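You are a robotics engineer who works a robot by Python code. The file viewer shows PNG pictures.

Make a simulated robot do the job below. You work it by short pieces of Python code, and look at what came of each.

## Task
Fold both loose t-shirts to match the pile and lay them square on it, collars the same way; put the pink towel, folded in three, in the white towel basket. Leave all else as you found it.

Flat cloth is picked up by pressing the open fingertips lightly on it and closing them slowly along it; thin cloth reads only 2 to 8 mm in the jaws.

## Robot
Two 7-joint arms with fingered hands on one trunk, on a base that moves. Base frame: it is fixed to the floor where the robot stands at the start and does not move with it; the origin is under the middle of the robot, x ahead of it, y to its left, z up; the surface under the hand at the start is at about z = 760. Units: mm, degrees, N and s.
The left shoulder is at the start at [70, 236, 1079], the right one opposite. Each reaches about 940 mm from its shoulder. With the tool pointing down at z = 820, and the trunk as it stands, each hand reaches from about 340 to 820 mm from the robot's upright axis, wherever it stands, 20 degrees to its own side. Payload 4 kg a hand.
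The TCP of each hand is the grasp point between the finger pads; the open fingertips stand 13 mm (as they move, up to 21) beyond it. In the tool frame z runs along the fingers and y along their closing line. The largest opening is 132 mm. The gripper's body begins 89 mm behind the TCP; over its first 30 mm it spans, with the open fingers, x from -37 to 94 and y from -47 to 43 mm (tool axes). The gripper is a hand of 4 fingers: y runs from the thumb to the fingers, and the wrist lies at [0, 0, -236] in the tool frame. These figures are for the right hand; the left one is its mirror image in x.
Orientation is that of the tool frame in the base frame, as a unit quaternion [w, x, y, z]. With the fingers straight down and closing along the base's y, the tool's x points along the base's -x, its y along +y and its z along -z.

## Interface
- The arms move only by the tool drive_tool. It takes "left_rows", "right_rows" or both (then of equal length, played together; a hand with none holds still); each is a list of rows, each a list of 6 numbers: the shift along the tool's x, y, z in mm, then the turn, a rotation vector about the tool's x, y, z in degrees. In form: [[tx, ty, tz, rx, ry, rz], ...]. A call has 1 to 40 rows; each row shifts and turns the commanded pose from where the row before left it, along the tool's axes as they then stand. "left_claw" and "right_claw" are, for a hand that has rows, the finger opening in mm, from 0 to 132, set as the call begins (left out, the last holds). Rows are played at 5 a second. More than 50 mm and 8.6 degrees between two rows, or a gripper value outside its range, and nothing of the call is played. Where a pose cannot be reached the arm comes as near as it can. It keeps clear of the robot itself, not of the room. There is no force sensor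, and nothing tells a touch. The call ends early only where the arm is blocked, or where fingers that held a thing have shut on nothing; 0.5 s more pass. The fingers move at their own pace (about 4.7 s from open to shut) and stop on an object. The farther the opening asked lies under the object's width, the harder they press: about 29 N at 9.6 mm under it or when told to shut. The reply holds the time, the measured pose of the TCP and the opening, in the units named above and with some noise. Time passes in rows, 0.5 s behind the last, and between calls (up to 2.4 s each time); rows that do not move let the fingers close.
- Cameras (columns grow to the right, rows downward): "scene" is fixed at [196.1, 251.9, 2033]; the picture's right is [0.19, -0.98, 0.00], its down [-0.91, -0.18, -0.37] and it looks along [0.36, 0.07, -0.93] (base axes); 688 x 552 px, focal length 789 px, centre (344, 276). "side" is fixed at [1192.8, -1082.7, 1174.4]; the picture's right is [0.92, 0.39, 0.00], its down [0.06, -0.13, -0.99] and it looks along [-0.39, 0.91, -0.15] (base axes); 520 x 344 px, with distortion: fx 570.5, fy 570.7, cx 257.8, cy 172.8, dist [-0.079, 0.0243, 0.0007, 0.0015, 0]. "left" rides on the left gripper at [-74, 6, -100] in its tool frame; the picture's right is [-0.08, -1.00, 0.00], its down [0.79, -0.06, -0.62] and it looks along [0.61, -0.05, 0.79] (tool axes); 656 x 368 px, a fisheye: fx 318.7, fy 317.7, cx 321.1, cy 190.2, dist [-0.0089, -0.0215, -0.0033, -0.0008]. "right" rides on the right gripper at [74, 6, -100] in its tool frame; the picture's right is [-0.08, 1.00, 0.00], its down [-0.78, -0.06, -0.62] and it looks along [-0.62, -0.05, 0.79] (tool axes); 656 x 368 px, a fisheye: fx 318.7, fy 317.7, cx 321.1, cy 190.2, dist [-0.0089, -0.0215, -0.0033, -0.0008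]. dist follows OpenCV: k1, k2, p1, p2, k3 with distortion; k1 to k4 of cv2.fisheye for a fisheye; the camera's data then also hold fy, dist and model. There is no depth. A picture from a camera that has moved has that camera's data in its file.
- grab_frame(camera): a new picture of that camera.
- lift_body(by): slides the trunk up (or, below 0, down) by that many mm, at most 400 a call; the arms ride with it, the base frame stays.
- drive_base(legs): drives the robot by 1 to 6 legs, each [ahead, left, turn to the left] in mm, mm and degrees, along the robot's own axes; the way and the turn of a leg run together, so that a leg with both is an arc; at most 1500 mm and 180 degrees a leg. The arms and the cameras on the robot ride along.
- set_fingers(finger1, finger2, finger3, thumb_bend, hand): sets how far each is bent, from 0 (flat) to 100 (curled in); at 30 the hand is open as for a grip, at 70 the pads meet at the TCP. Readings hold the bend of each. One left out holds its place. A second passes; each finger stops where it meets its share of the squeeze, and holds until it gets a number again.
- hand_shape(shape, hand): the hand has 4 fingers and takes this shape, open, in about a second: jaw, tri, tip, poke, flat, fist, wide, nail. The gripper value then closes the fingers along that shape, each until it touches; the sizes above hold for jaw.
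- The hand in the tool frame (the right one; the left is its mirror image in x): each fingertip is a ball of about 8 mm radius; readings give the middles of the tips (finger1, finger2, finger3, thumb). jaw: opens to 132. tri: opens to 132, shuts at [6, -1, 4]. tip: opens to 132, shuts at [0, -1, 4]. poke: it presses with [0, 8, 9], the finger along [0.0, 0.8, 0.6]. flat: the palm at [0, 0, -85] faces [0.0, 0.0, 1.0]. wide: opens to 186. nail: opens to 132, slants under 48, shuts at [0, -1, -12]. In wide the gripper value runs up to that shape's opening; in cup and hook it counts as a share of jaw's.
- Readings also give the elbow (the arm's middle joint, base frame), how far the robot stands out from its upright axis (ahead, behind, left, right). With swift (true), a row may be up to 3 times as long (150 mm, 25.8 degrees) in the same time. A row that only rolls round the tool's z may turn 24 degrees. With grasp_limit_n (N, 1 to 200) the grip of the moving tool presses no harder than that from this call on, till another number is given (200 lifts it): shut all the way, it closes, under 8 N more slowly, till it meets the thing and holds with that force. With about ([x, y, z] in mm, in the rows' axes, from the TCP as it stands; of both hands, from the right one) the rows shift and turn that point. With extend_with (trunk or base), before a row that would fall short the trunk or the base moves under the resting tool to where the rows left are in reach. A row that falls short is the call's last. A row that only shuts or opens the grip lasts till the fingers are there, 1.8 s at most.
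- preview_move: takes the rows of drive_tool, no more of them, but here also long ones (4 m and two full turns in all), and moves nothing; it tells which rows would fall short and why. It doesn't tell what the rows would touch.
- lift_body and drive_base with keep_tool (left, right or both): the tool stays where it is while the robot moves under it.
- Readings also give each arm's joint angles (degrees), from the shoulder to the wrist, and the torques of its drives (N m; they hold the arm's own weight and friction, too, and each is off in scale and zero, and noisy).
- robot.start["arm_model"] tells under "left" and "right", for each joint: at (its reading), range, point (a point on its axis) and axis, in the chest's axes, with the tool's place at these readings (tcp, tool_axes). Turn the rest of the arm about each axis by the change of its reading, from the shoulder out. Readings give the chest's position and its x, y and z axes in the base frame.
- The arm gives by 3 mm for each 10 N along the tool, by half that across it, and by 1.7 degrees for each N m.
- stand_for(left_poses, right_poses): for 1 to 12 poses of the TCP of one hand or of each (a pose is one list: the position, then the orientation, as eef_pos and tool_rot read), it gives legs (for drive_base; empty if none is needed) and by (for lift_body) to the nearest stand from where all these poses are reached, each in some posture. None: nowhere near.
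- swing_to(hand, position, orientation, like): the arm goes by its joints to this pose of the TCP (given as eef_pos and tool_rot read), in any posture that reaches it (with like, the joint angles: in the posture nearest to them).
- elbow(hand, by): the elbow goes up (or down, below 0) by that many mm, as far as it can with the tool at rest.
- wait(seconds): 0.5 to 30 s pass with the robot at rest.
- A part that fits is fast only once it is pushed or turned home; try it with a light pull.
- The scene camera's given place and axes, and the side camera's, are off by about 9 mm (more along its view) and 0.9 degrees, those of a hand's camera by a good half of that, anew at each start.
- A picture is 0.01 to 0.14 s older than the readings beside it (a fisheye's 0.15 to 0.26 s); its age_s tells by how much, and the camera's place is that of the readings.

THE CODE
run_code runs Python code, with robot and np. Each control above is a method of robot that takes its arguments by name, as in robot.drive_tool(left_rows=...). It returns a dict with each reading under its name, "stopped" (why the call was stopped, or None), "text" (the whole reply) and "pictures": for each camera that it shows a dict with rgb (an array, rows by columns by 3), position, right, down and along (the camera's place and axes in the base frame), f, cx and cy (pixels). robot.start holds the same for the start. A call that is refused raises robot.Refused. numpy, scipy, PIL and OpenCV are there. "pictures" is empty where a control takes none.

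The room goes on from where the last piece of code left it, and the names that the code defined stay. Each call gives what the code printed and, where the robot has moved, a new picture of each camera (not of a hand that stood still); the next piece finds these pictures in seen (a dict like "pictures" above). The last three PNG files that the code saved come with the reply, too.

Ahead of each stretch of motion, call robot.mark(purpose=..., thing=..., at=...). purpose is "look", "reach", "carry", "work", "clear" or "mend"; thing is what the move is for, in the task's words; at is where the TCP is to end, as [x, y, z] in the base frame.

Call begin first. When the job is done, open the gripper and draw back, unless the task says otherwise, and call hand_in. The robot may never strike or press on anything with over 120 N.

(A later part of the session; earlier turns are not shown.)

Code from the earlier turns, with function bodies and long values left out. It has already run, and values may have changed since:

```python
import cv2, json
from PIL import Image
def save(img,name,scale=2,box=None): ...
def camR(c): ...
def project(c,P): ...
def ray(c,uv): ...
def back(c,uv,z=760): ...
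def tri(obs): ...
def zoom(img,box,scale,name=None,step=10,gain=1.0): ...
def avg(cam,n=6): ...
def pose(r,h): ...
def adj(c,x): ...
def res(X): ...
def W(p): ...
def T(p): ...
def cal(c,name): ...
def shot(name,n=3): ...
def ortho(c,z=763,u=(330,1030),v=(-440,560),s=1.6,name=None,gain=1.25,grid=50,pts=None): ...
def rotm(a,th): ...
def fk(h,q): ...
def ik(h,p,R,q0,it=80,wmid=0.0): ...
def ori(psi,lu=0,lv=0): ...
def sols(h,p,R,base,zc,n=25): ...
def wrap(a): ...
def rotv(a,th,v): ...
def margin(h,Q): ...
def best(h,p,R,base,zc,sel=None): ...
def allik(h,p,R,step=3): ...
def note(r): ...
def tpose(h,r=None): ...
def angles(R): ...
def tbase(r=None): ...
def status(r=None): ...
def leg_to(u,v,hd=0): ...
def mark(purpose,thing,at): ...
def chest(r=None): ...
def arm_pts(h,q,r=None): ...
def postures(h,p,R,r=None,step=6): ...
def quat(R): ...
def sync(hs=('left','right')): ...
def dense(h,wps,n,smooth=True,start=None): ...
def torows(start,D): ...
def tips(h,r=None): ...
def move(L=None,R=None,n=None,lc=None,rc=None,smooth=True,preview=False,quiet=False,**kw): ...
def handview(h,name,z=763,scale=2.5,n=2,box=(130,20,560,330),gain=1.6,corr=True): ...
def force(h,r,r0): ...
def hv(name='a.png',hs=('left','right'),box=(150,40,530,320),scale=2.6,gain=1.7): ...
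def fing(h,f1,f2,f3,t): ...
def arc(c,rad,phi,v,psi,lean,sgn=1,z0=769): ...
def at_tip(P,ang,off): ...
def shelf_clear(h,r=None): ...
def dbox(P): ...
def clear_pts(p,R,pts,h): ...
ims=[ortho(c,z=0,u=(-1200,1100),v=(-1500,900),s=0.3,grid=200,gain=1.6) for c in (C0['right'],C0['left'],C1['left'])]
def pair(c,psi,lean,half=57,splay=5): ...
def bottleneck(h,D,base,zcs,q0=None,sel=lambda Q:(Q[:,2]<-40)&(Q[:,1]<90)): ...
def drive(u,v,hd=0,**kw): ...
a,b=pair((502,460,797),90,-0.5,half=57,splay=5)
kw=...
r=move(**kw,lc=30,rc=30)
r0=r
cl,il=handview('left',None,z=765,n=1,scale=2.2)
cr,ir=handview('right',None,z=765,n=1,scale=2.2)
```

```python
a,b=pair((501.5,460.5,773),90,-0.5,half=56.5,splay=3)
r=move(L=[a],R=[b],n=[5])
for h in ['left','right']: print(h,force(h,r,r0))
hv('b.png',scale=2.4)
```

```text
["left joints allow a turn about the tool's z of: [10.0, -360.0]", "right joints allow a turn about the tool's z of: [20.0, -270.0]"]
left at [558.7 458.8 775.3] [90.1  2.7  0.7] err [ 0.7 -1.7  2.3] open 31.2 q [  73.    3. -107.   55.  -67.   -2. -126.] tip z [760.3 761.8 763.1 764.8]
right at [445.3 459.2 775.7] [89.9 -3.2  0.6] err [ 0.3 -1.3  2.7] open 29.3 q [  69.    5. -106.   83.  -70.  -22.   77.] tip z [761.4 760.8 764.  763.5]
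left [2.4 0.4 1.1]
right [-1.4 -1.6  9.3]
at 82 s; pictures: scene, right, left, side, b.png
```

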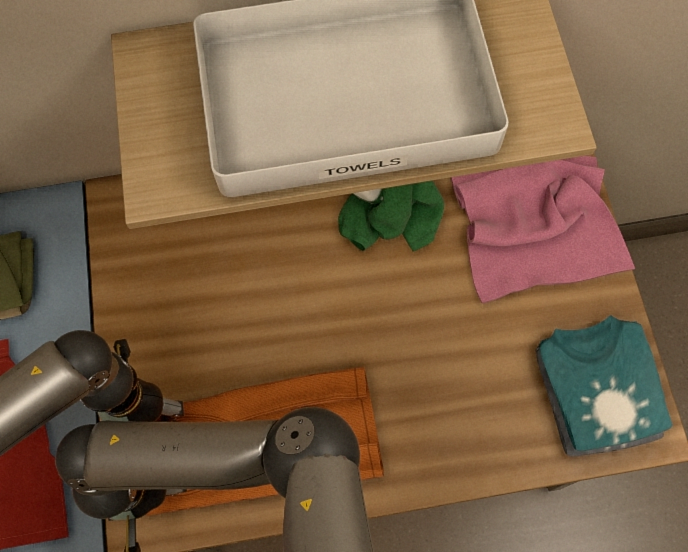

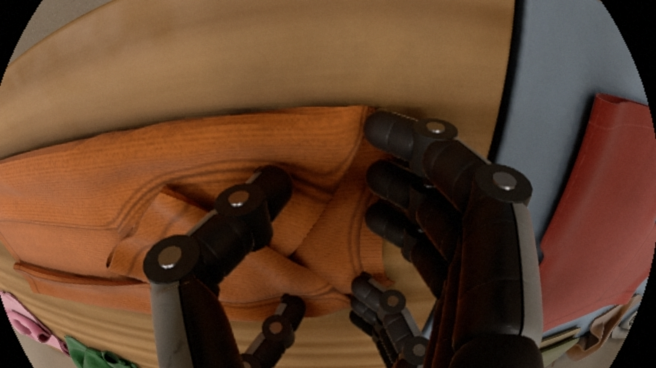

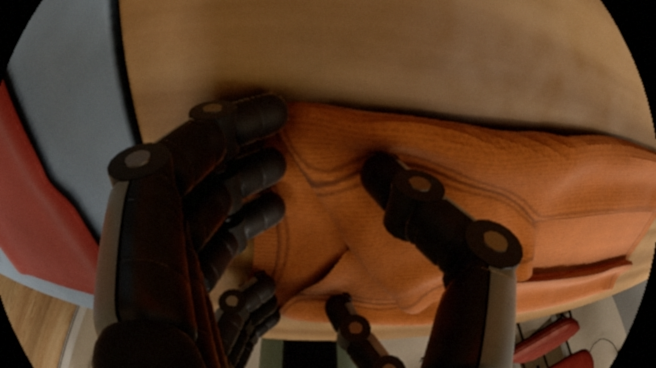

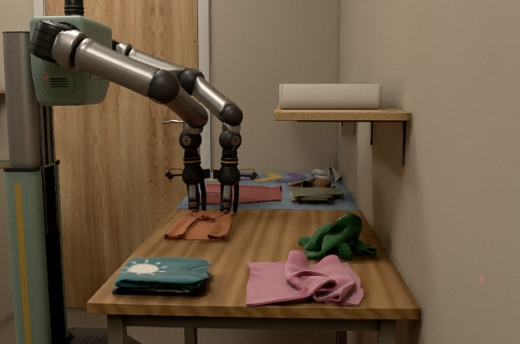

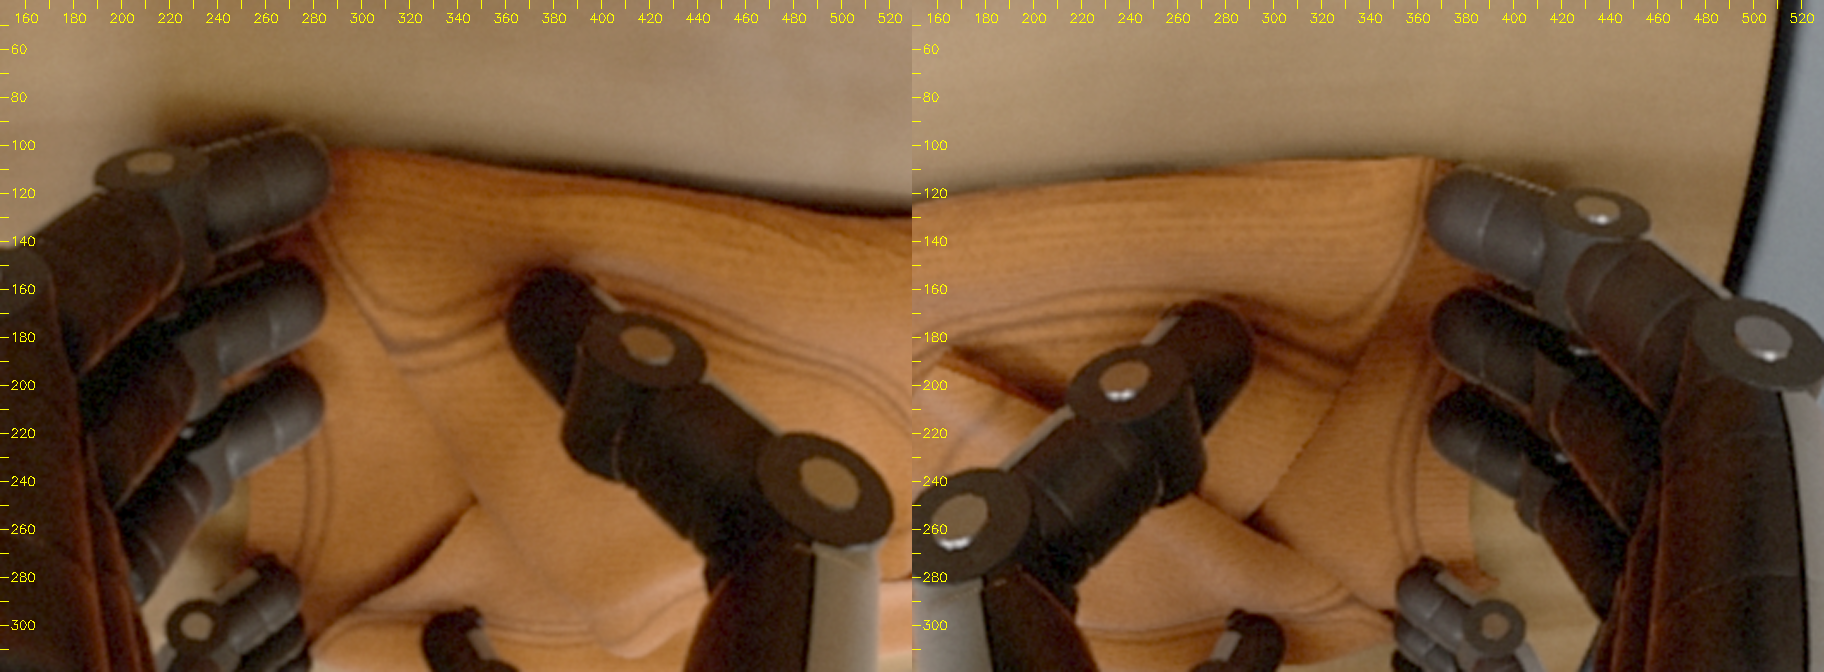

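```python
mark('work','orange t-shirt, pinch the shoulders',(502,460,773))
r=move(L=[(557,460.5,771.5,90,1.5,0.5)],n=[2])
fing('left',69,70,69,70); r=fing('right',69,70,69,70)
hv('b.png',scale=2.4)
```

```text
["left joints allow a turn about the tool's z of: [0.0, -360.0]"]
left at [558.  458.9 775.3] [90.   1.4  0.5] err [ 1.  -1.6  3.8] open 29.4 q [  70.    4. -102.   57.  -69.   -8. -127.] tip z [761.8 761.9 762.7 764.6]
left open 17.7 [68.0, 67.0, 69.0, 69.0] [[-23.4, 11.5, 4.6], [0.3, 12.9, 5.4], [23.2, 9.8, 4.3], [-0.2, -11.6, 4.8]]
right open 17.3 [68.0, 68.0, 69.0, 69.0] [[22.3, 11.5, 6.1], [-0.6, 9.3, 5.7], [-23.1, 9.9, 5.1], [0.1, -11.9, 3.6]]
at 85 s; pictures: scene, right, left, side, b.png
```

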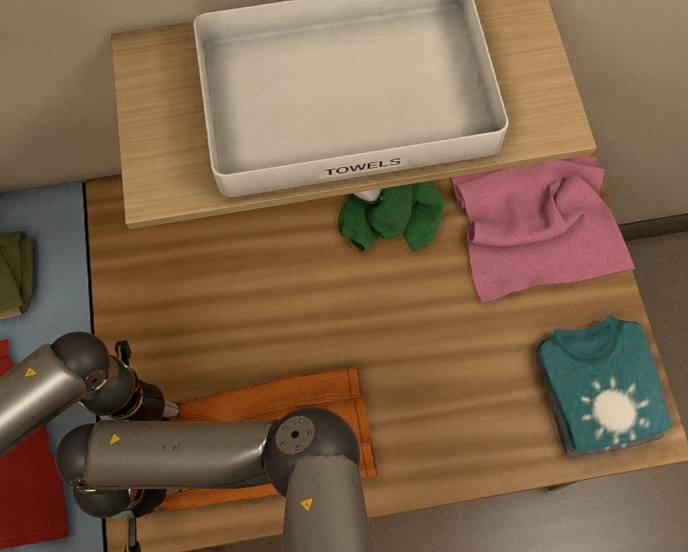

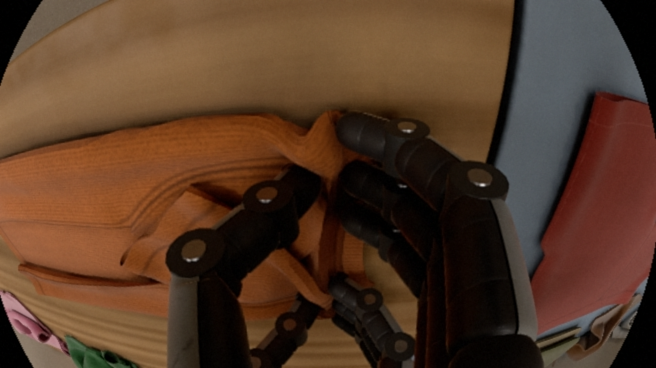

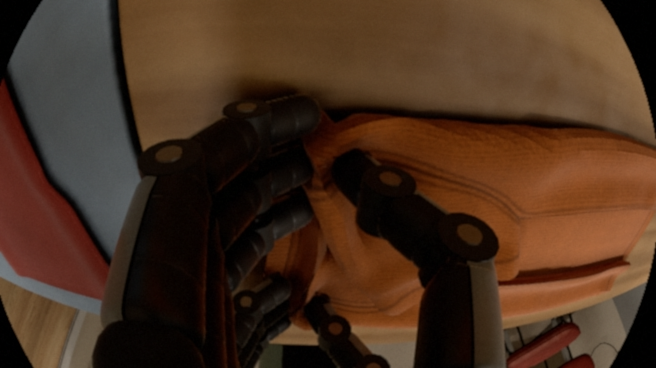

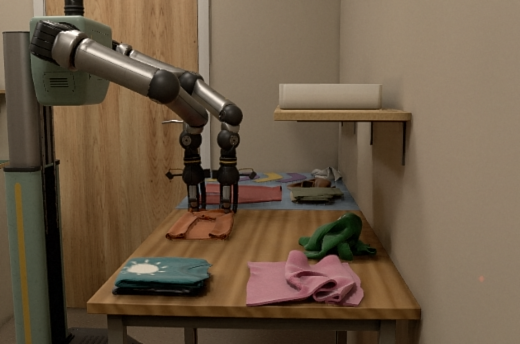

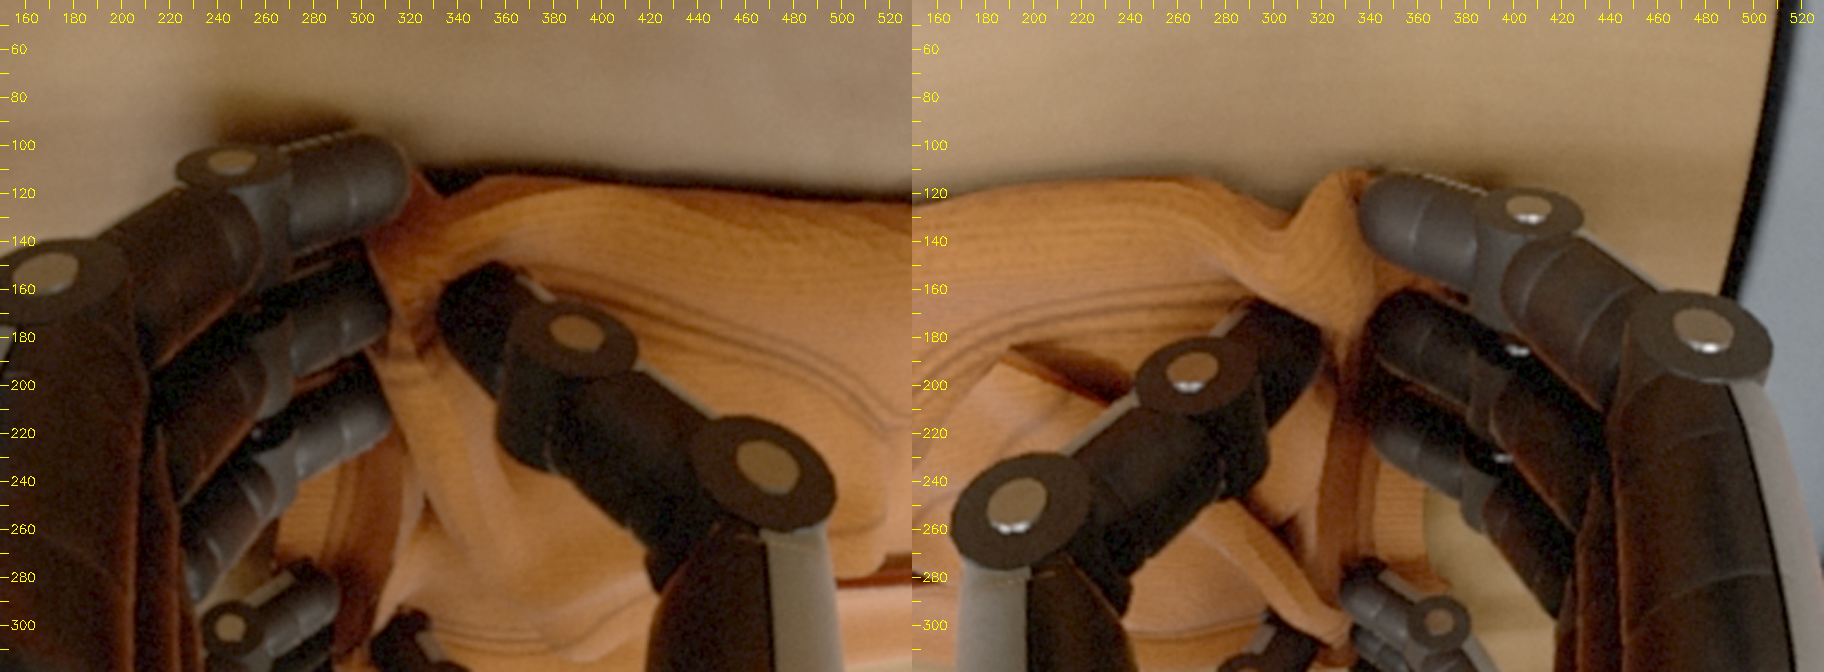

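```python
def pairs(lst,half=56.5,splay=3):
    P=[pair(c,psi,lean,half,splay) for c,psi,lean in lst]; return dict(L=[p[0] for p in P],R=[p[1] for p in P])
mark('carry','orange t-shirt, to the pile',(575,435,1180))
full=[((502,454,803),90,-1),((504,425,890),90,-5),((510,385,1000),92,-15),((520,365,1100),100,-22),((540,385,1168),125,-25),((560,415,1180),155,-25),((575,435,1180),180,-25)]
move(**pairs(full),n=[3,4,5,5,6,6,5],preview=True)
r=move(**pairs(full[:3]),n=[3,4,5])
zoom(avg('side',2)['rgb'],(130,80,300,260),6,'b.png',gain=1.6)
```

```text
left rows 34 max step 25.6 5.2
right rows 34 max step 25.8 5.2
every row is in reach
["left joints allow a turn about the tool's z of: [90.0, -280.0]", "right joints allow a turn about the tool's z of: [70.0, -240.0]"]
left at [ 565.8  385.6 1000.9] [92.   2.3 14.9] err [-0.6 -1.3  0.9] open 16.5 q [  93.   11.  -97.   78.  -71.   12. -109.] tip z [984.8 984.6 987.4 991.6]
right at [ 453.7  381.6 1000.4] [91.8 -3.5 14.7] err [ 0.1 -1.5  0.4] open 16.1 q [ 114.    2. -120.  108.  -72.   14.   98.] tip z [984.3 985.1 986.1 991.2]
at 88 s; pictures: scene, right, left, side, b.png
```

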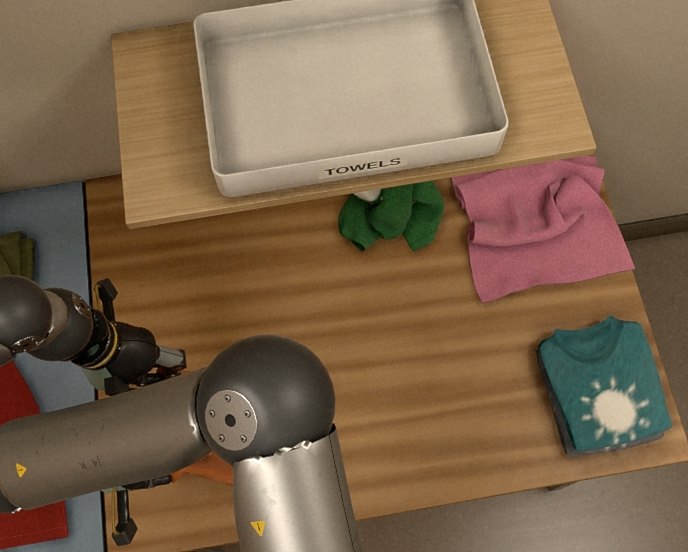

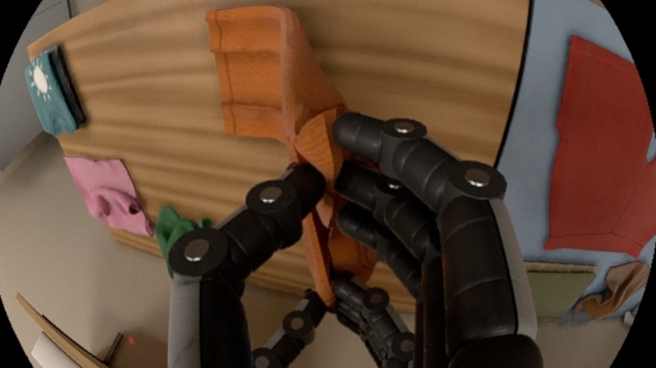

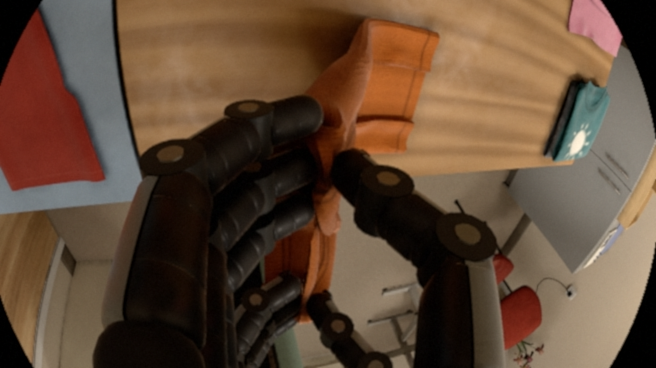

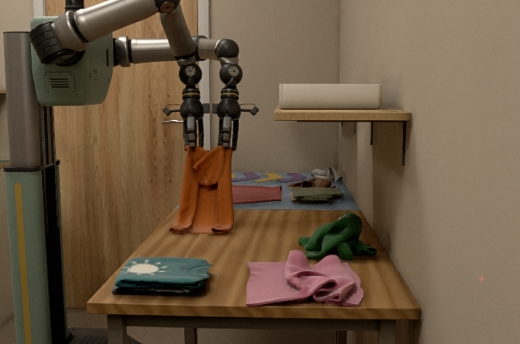

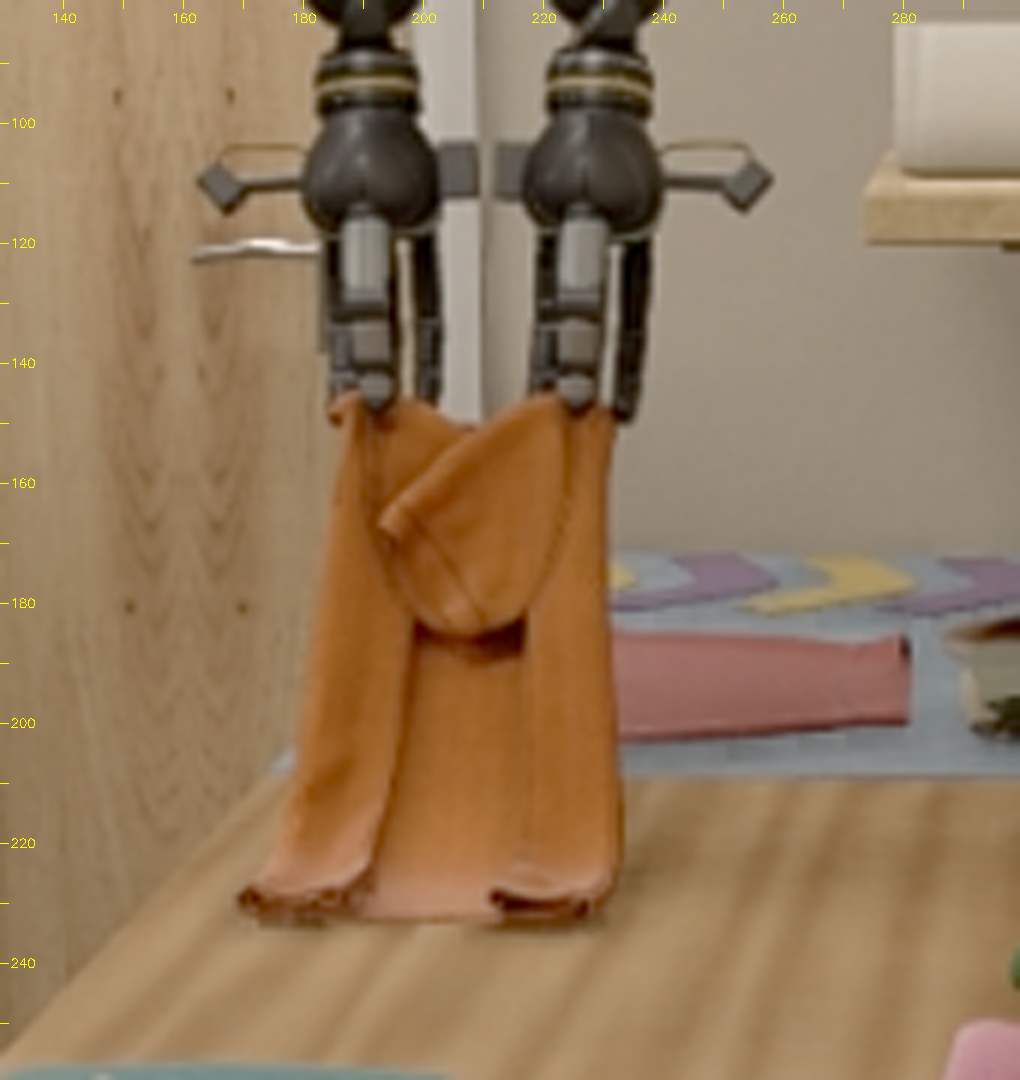

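```python
r=move(**pairs(full[3:],splay=4),n=[5,7,7,7])
zoom(avg('side',2)['rgb'],(130,20,330,260),5,'b.png',gain=1.6)
print(shelf_clear('left'),shelf_clear('right'))
```

```text
["left joints allow a turn about the tool's z of: [180.0, -170.0]", "right joints allow a turn about the tool's z of: [180.0, -180.0]"]
left at [ 574.3  489.1 1180.1] [179.9 -25.1   3.9] err [-0.7 -2.4  0.1] open 16.3 q [ 125.   23. -106.  110.  -71.    4.   -3.] tip z [1162.4 1162.5 1165.5 1172.9]
right at [ 575.3  375.8 1180.3] [179.7 -25.2  -3.7] err [ 0.3 -2.7  0.3] open 16.1 q [ 141.   17. -127.  112.  -51.   12.    3.] tip z [1162.5 1163.8 1165.  1173.2]
219.5 195.4
at 95 s; pictures: scene, right, left, side, b.png
```

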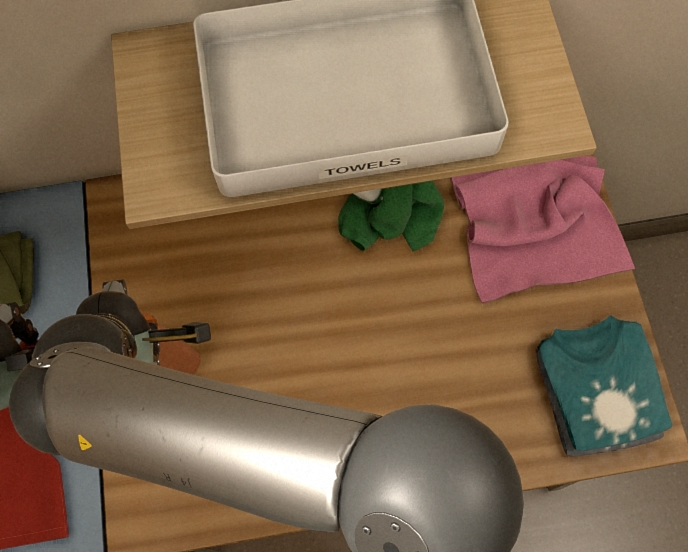

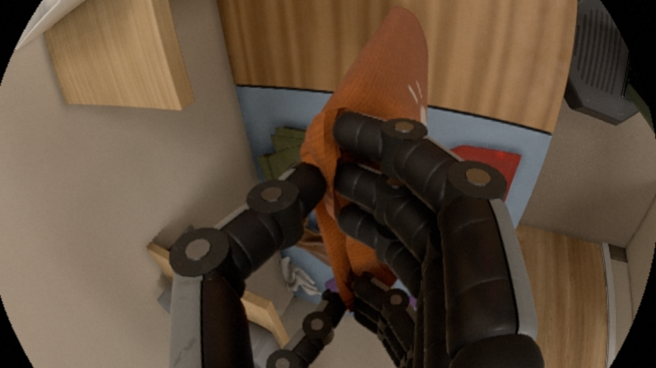

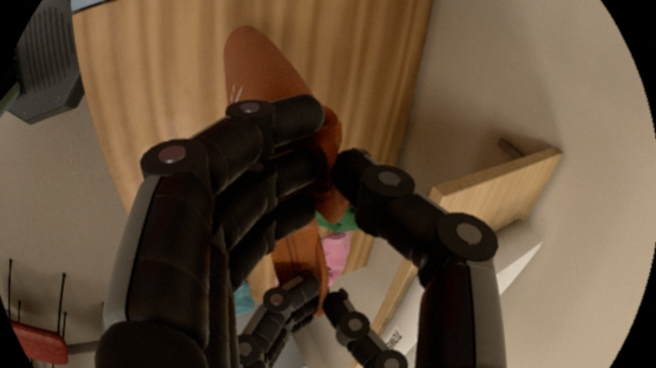

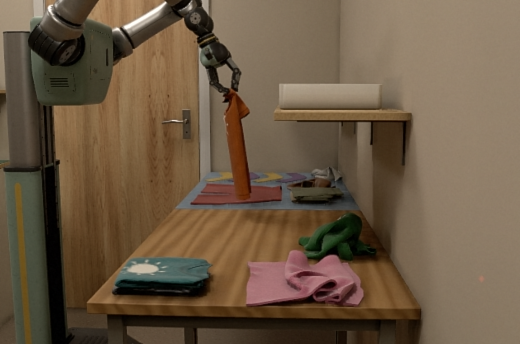

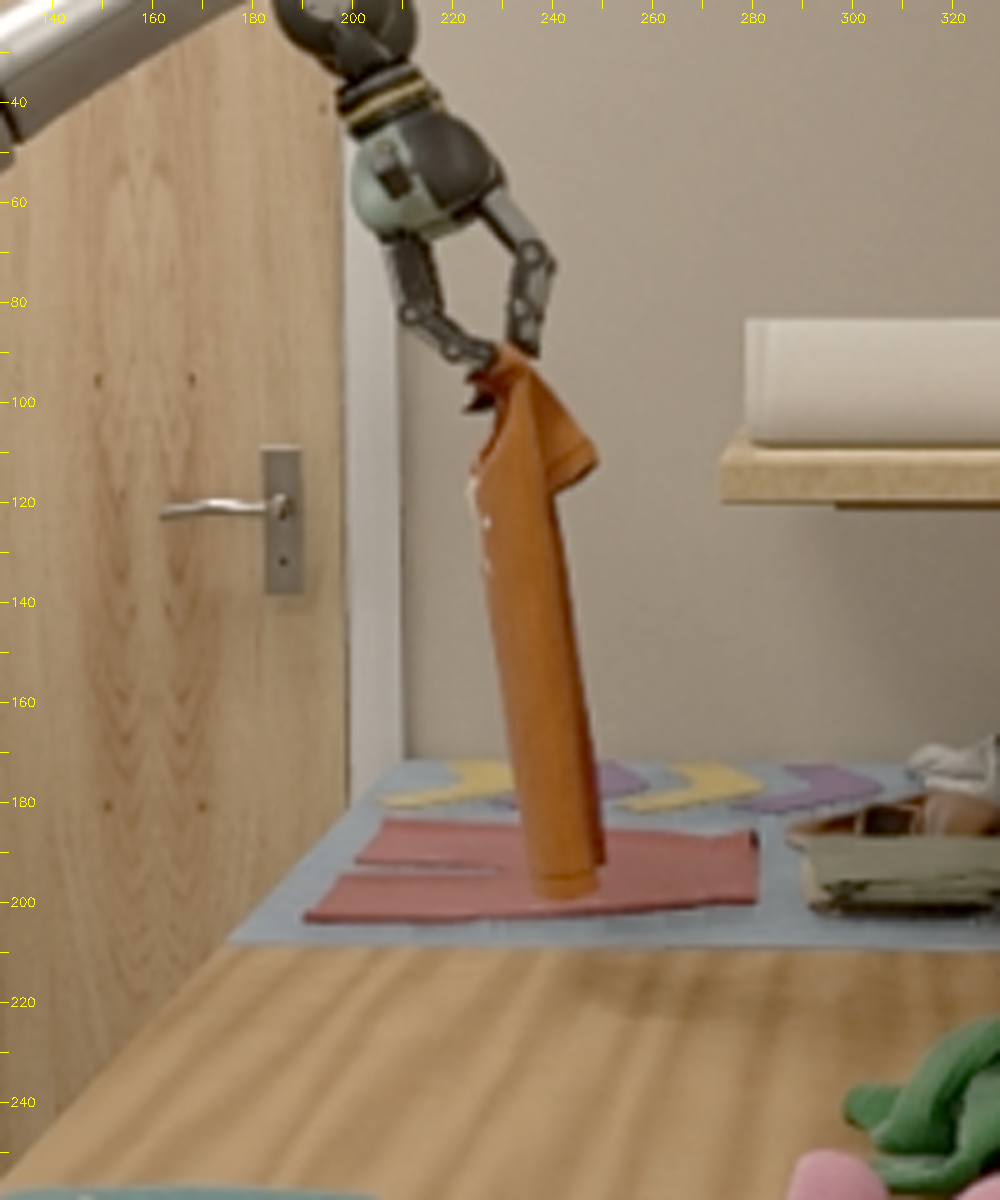

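```python
mark('carry','orange t-shirt, to the pile',(575,-260,1180))
drive(5,-254)
def sideview(name,v,box,scale,us,zs,gain=1.6,n=2):
    c=shot('side',n); im=zoom(c['rgb'],box,scale,None,gain=gain)
    for u in us:
        for z in zs:
            q=(project(c,W((u,v,z)))-box[:2]+.5)*scale; cv2.circle(im,tuple(q.astype(int)),2,(0,255,255),-1)
        q=(project(c,W((u,v,zs[0])))-box[:2]+.5)*scale; cv2.putText(im,str(u),(int(q[0])-12,int(q[1])+16),0,.4,(0,255,255),1)
    for z in zs:
        q=(project(c,W((us[0],v,z)))-box[:2]+.5)*scale; cv2.putText(im,str(z),(int(q[0])-36,int(q[1])+4),0,.4,(0,255,255),1)
    if name: Image.fromarray(im).save(name)
    return c,im
sideview('b.png',-345,(80,60,300,320),4.5,range(400,701,50),range(760,1200,40));
```

```text
t 98.6 base [   5.5 -257.     0.2] chest z 1319.1
left [ 574.1 -203.9 1180.1] [-180.   -25.     3.9] open 16.3 q [ 125.1   22.7 -106.4  109.7  -71.4    4.5   -2.7] elbow [ 351.    82.2 1503.1]
right [ 575.6 -317.3 1180.1] [179.9 -25.2  -3.7] open 16.1 q [ 140.6   16.5 -126.8  112.3  -50.9   11.9    3.4] elbow [ 305.2 -570.  1570. ]
at 100 s; pictures: scene, right, left, side, b.png
```

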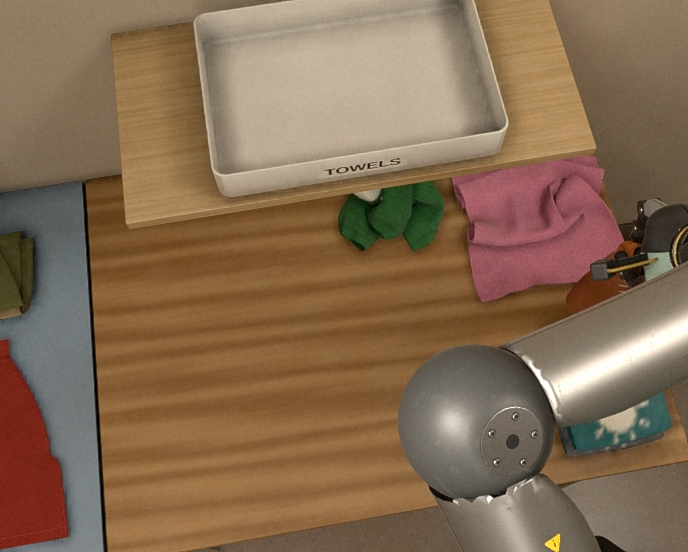

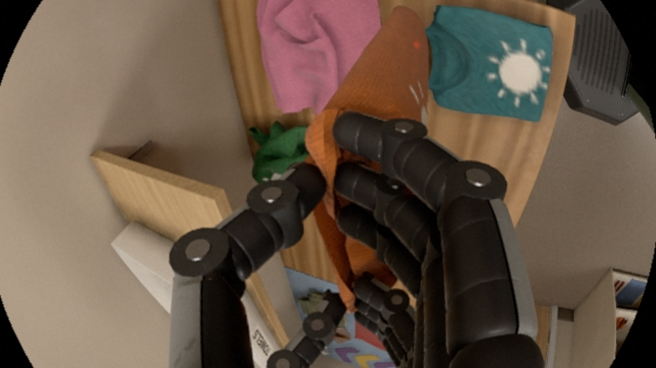

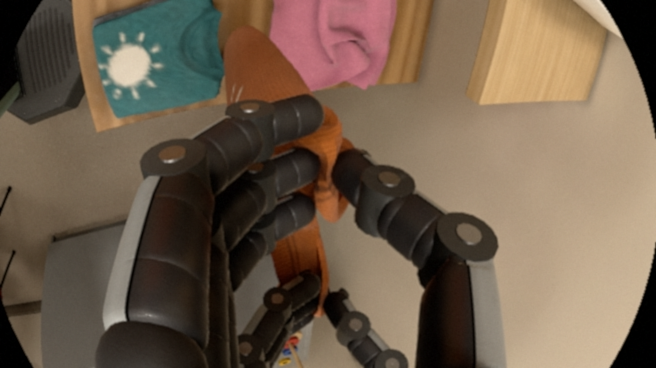

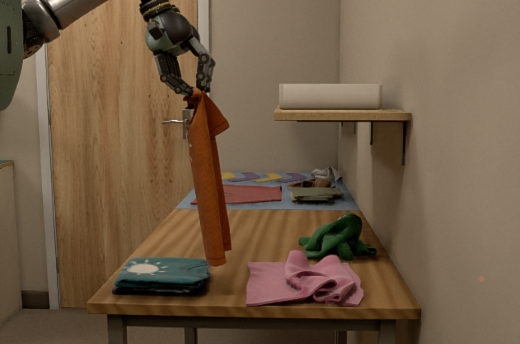

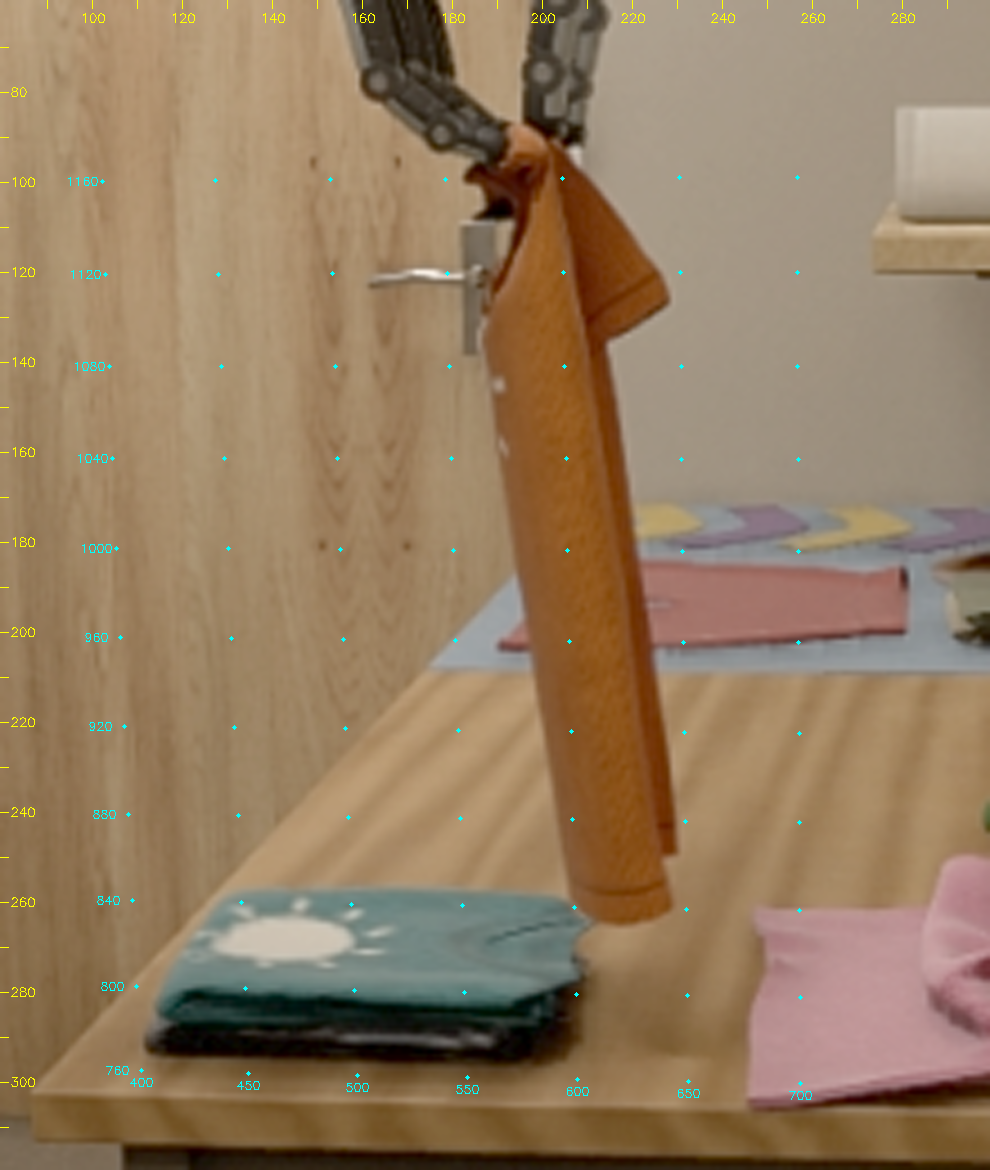

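```python
cl=shot('left',2); cr=shot('right',2); sc=shot('scene',2)
Image.fromarray(np.hstack([ortho(c,z=835,u=(500,720),v=(-400,-120),s=2.2,gain=1.7,grid=20) for c in (cl,cr,sc)])).save('a.png')
```

```text
at 101 s; pictures: a.png
```

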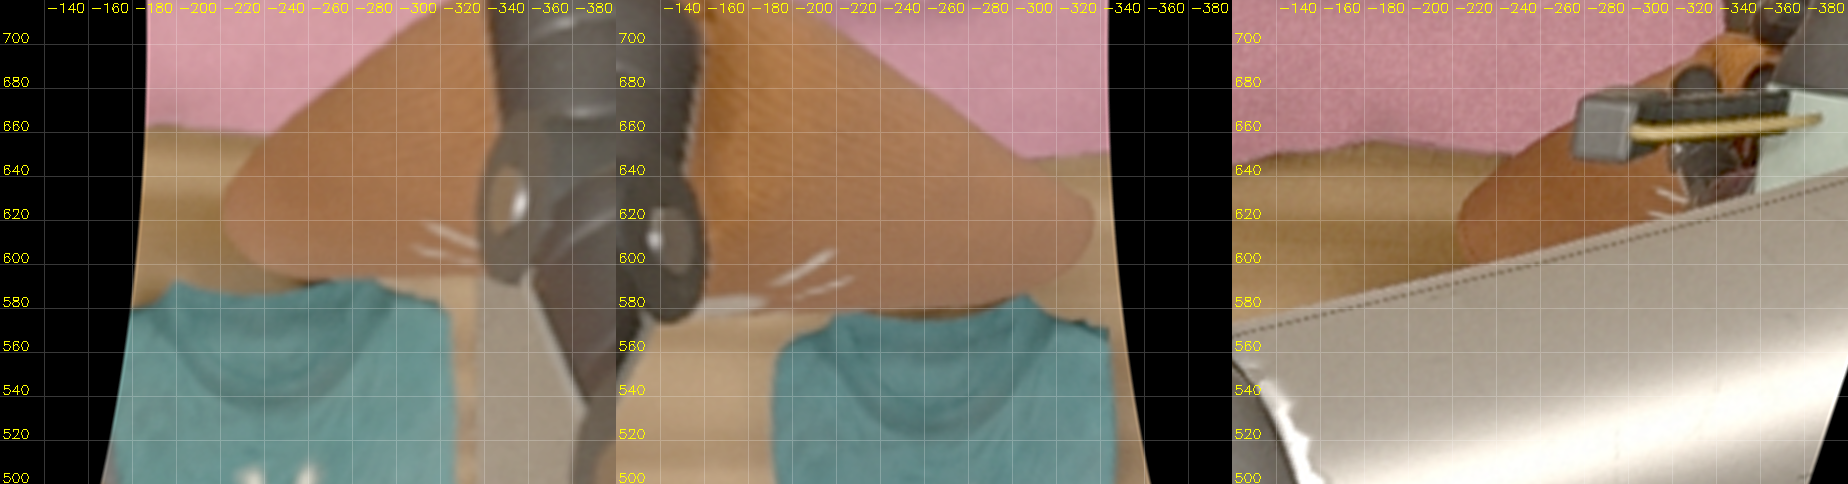

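```python
def pairs(lst,half=56.5,splay=4):
    L=[];R=[]
    for w in lst:
        c,psi,lean=w[:3]; dz=w[3] if len(w)>3 else 0
        a,b=pair(c,psi,lean,half,splay); L.append(a[:2]+(a[2]+dz,)+a[3:]); R.append(b[:2]+(b[2]-dz,)+b[3:])
    return dict(L=L,R=R)
mark('carry','orange t-shirt, lay its lower half on the pile',(400,-258,1070))
lay=[((548,-250,1150),180,-25,2),((515,-250,1135),180,-25,2),((450,-252,1112),180,-22,2),((395,-255,1062),180,-15,1),((375,-258,1005),180,-8,0),((380,-260,960),180,0,0),
     ((430,-260,945),180,10,0),((490,-260,912),180,20,0),((535,-260,860),180,28,0),((550,-260,822),180,32,0)]
move(**pairs(lay),n=[3,3,4,4,4,3,4,4,4,3],preview=True)
r=move(**pairs(lay[:3]),n=[4,3,5])
sideview('b.png',-345,(60,100,280,320),5,range(350,701,50),range(760,1150,40));
```

```text
left rows 36 max step 20.3 2.8
right rows 36 max step 19.9 2.8
left hand would fall short: row 33, 34, 36 (row 33: the arm would meet the other arm; short by 8.0 mm and 1.0 degrees; another posture of the arm reaches the last pose; with extend_with the robot looks for a place from which the rows are in reach)
right hand would fall short: row 34, 35, 36 (row 34: the arm would meet the other arm; short by 8.0 mm and 1.0 degrees; another posture of the arm reaches the last pose; with extend_with the robot looks for a place from which the rows are in reach)
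["left joints allow a turn about the tool's z of: [190.0, -150.0]", "right joints allow a turn about the tool's z of: [150.0, -200.0]"]
left at [ 449.5 -197.  1114.3] [-179.9  -22.3    3.8] err [-0.5 -1.5  0.3] open 16.3 q [ 123.   24. -105.  134.  -72.   -2.   19.] tip z [1096.9 1097.  1100.1 1106.5]
right at [ 449.2 -310.4 1110. ] [179.9 -22.1  -4.2] err [-0.8 -1.9 -0. ] open 16.1 q [ 139.   15. -122.  134.  -51.    1.   23.] tip z [1092.4 1093.8 1095.2 1102.3]
at 105 s; pictures: scene, right, left, side, b.png
```

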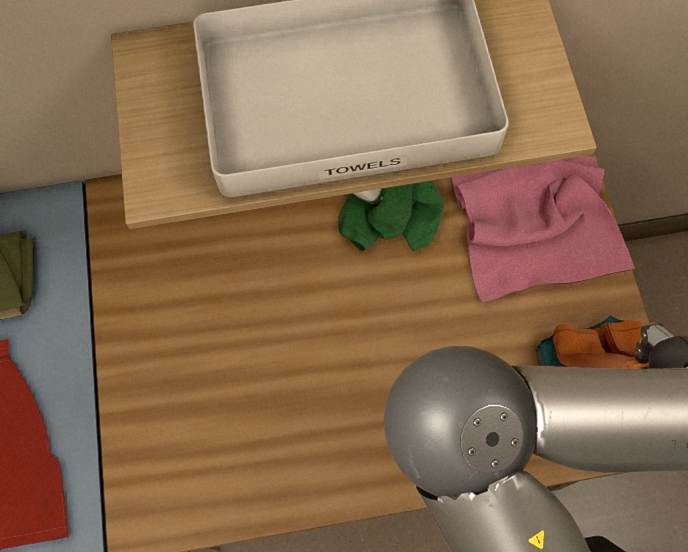

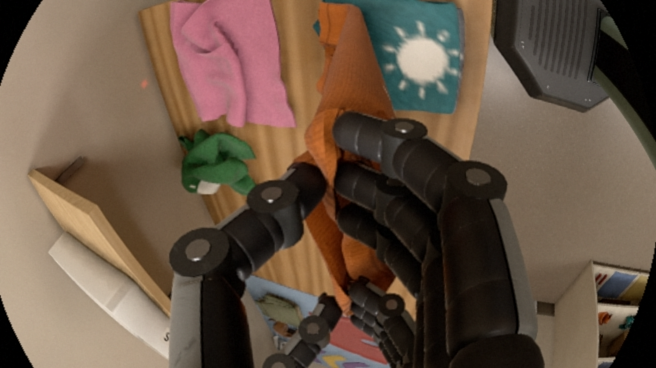

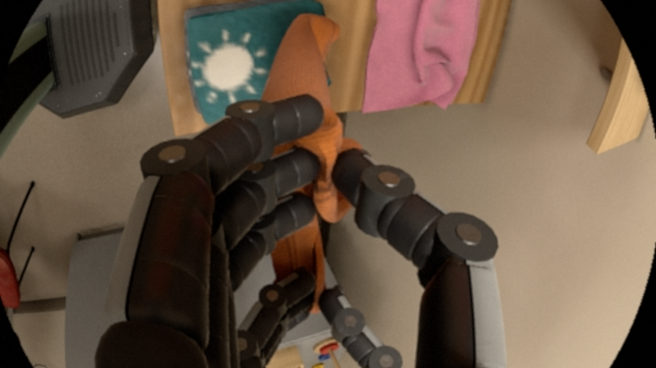

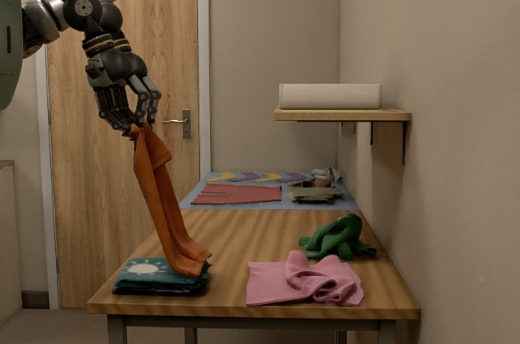

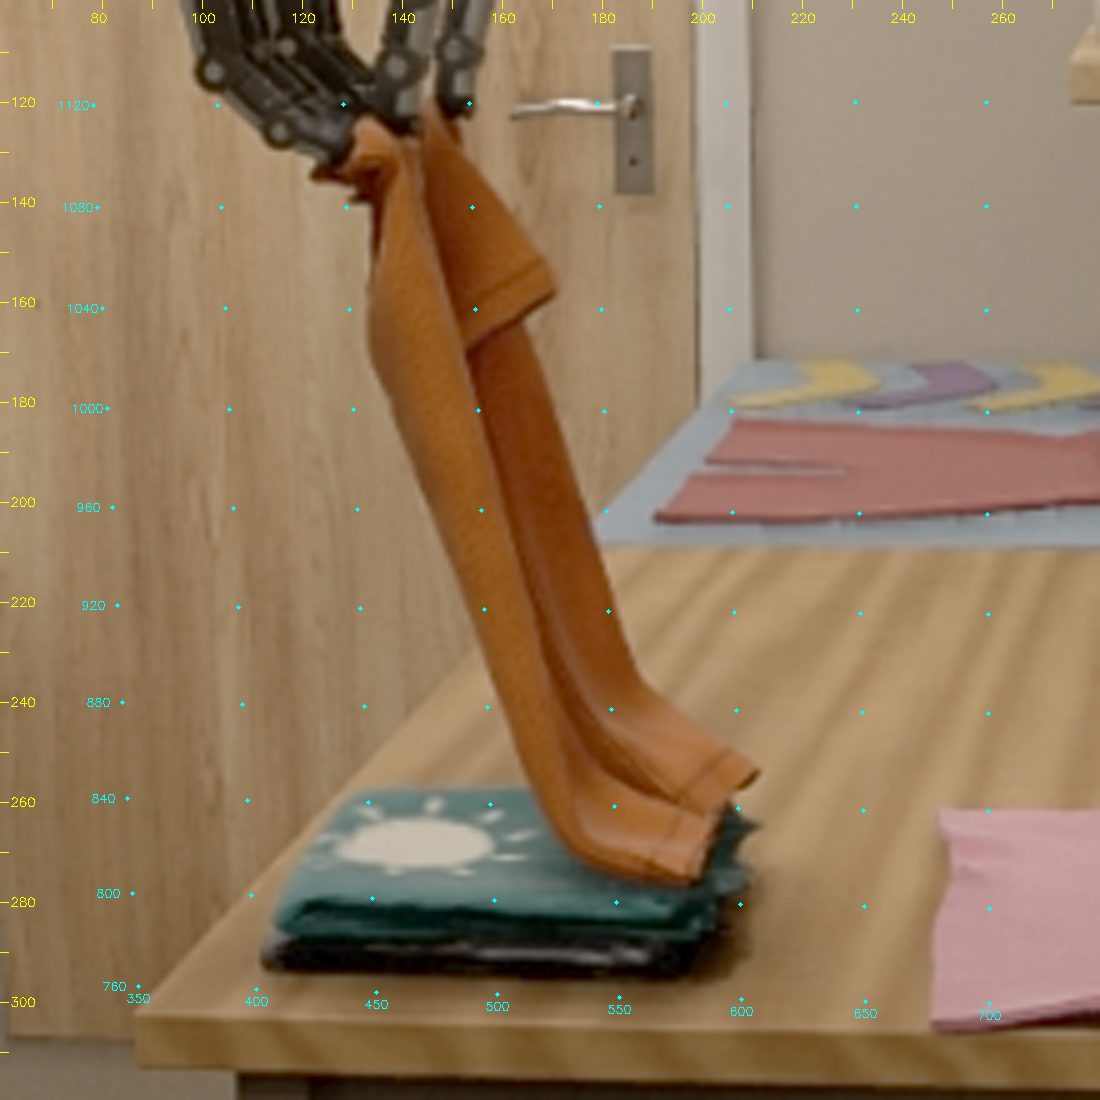

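```python
def views(name,cams=('left','right','scene'),z=800,u=(380,640),v=(-380,-140),s=2.6,gain=1.7,n=2):
    Image.fromarray(np.hstack([ortho(shot(c,n),z=z,u=u,v=v,s=s,gain=gain,grid=20) for c in cams])).save(name)
views('a.png',z=803)
zoom(avg('scene',3)['rgb'],(520,300,688,390),9,'c.png',gain=1.4)
```

```text
at 105 s; pictures: a.png, c.png
```

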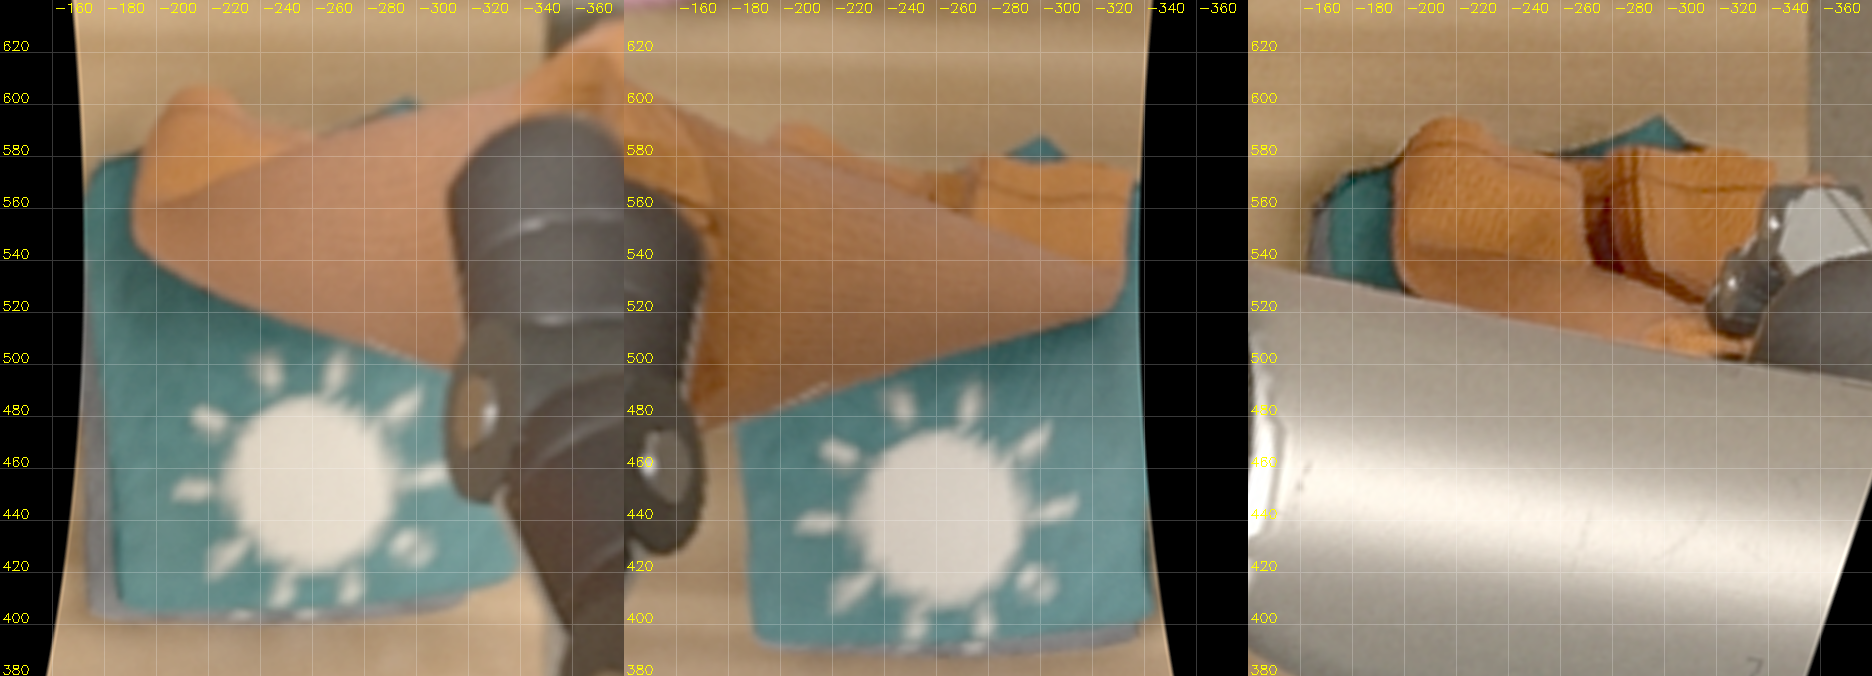

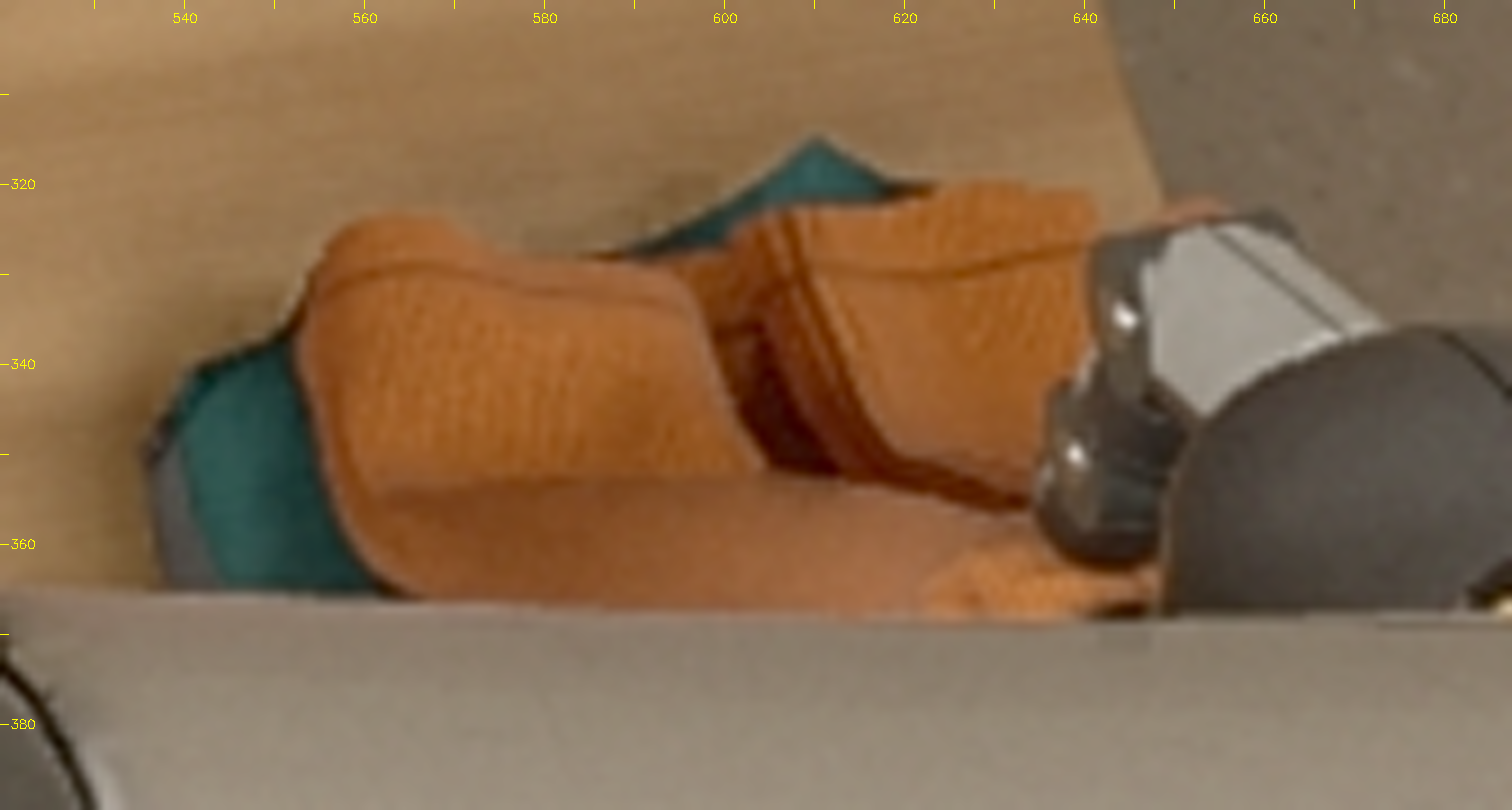

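```python
lay2=[((402,-253,1060),180,-15,1),((380,-255,1008),180,-8,0),((380,-257,965),180,0,0)]
r=move(**pairs(lay2),n=[5,5,4])
sideview('b.png',-345,(50,140,260,320),6,range(350,651,50),range(760,1050,40));
views('a.png',z=803,u=(340,620))
```

```text
["left joints allow a turn about the tool's z of: [190.0, -160.0]", "right joints allow a turn about the tool's z of: [160.0, -190.0]"]
left at [ 380.5 -202.   964.3] [179.9   0.1   4.1] err [ 0.5 -1.5 -0.7] open 16.3 q [ 104.   22. -114.  127.  -64.   -1.   12.] tip z [949.9 950.3 953.7 952.2]
right at [ 380.4 -315.6  964.4] [179.9  -0.3  -4.2] err [ 0.4 -2.1 -0.6] open 16.0 q [ 118.   14. -130.  128.  -45.    2.   16.] tip z [950.1 951.1 953.  952.2]
at 109 s; pictures: scene, right, left, side, b.png, a.png
```

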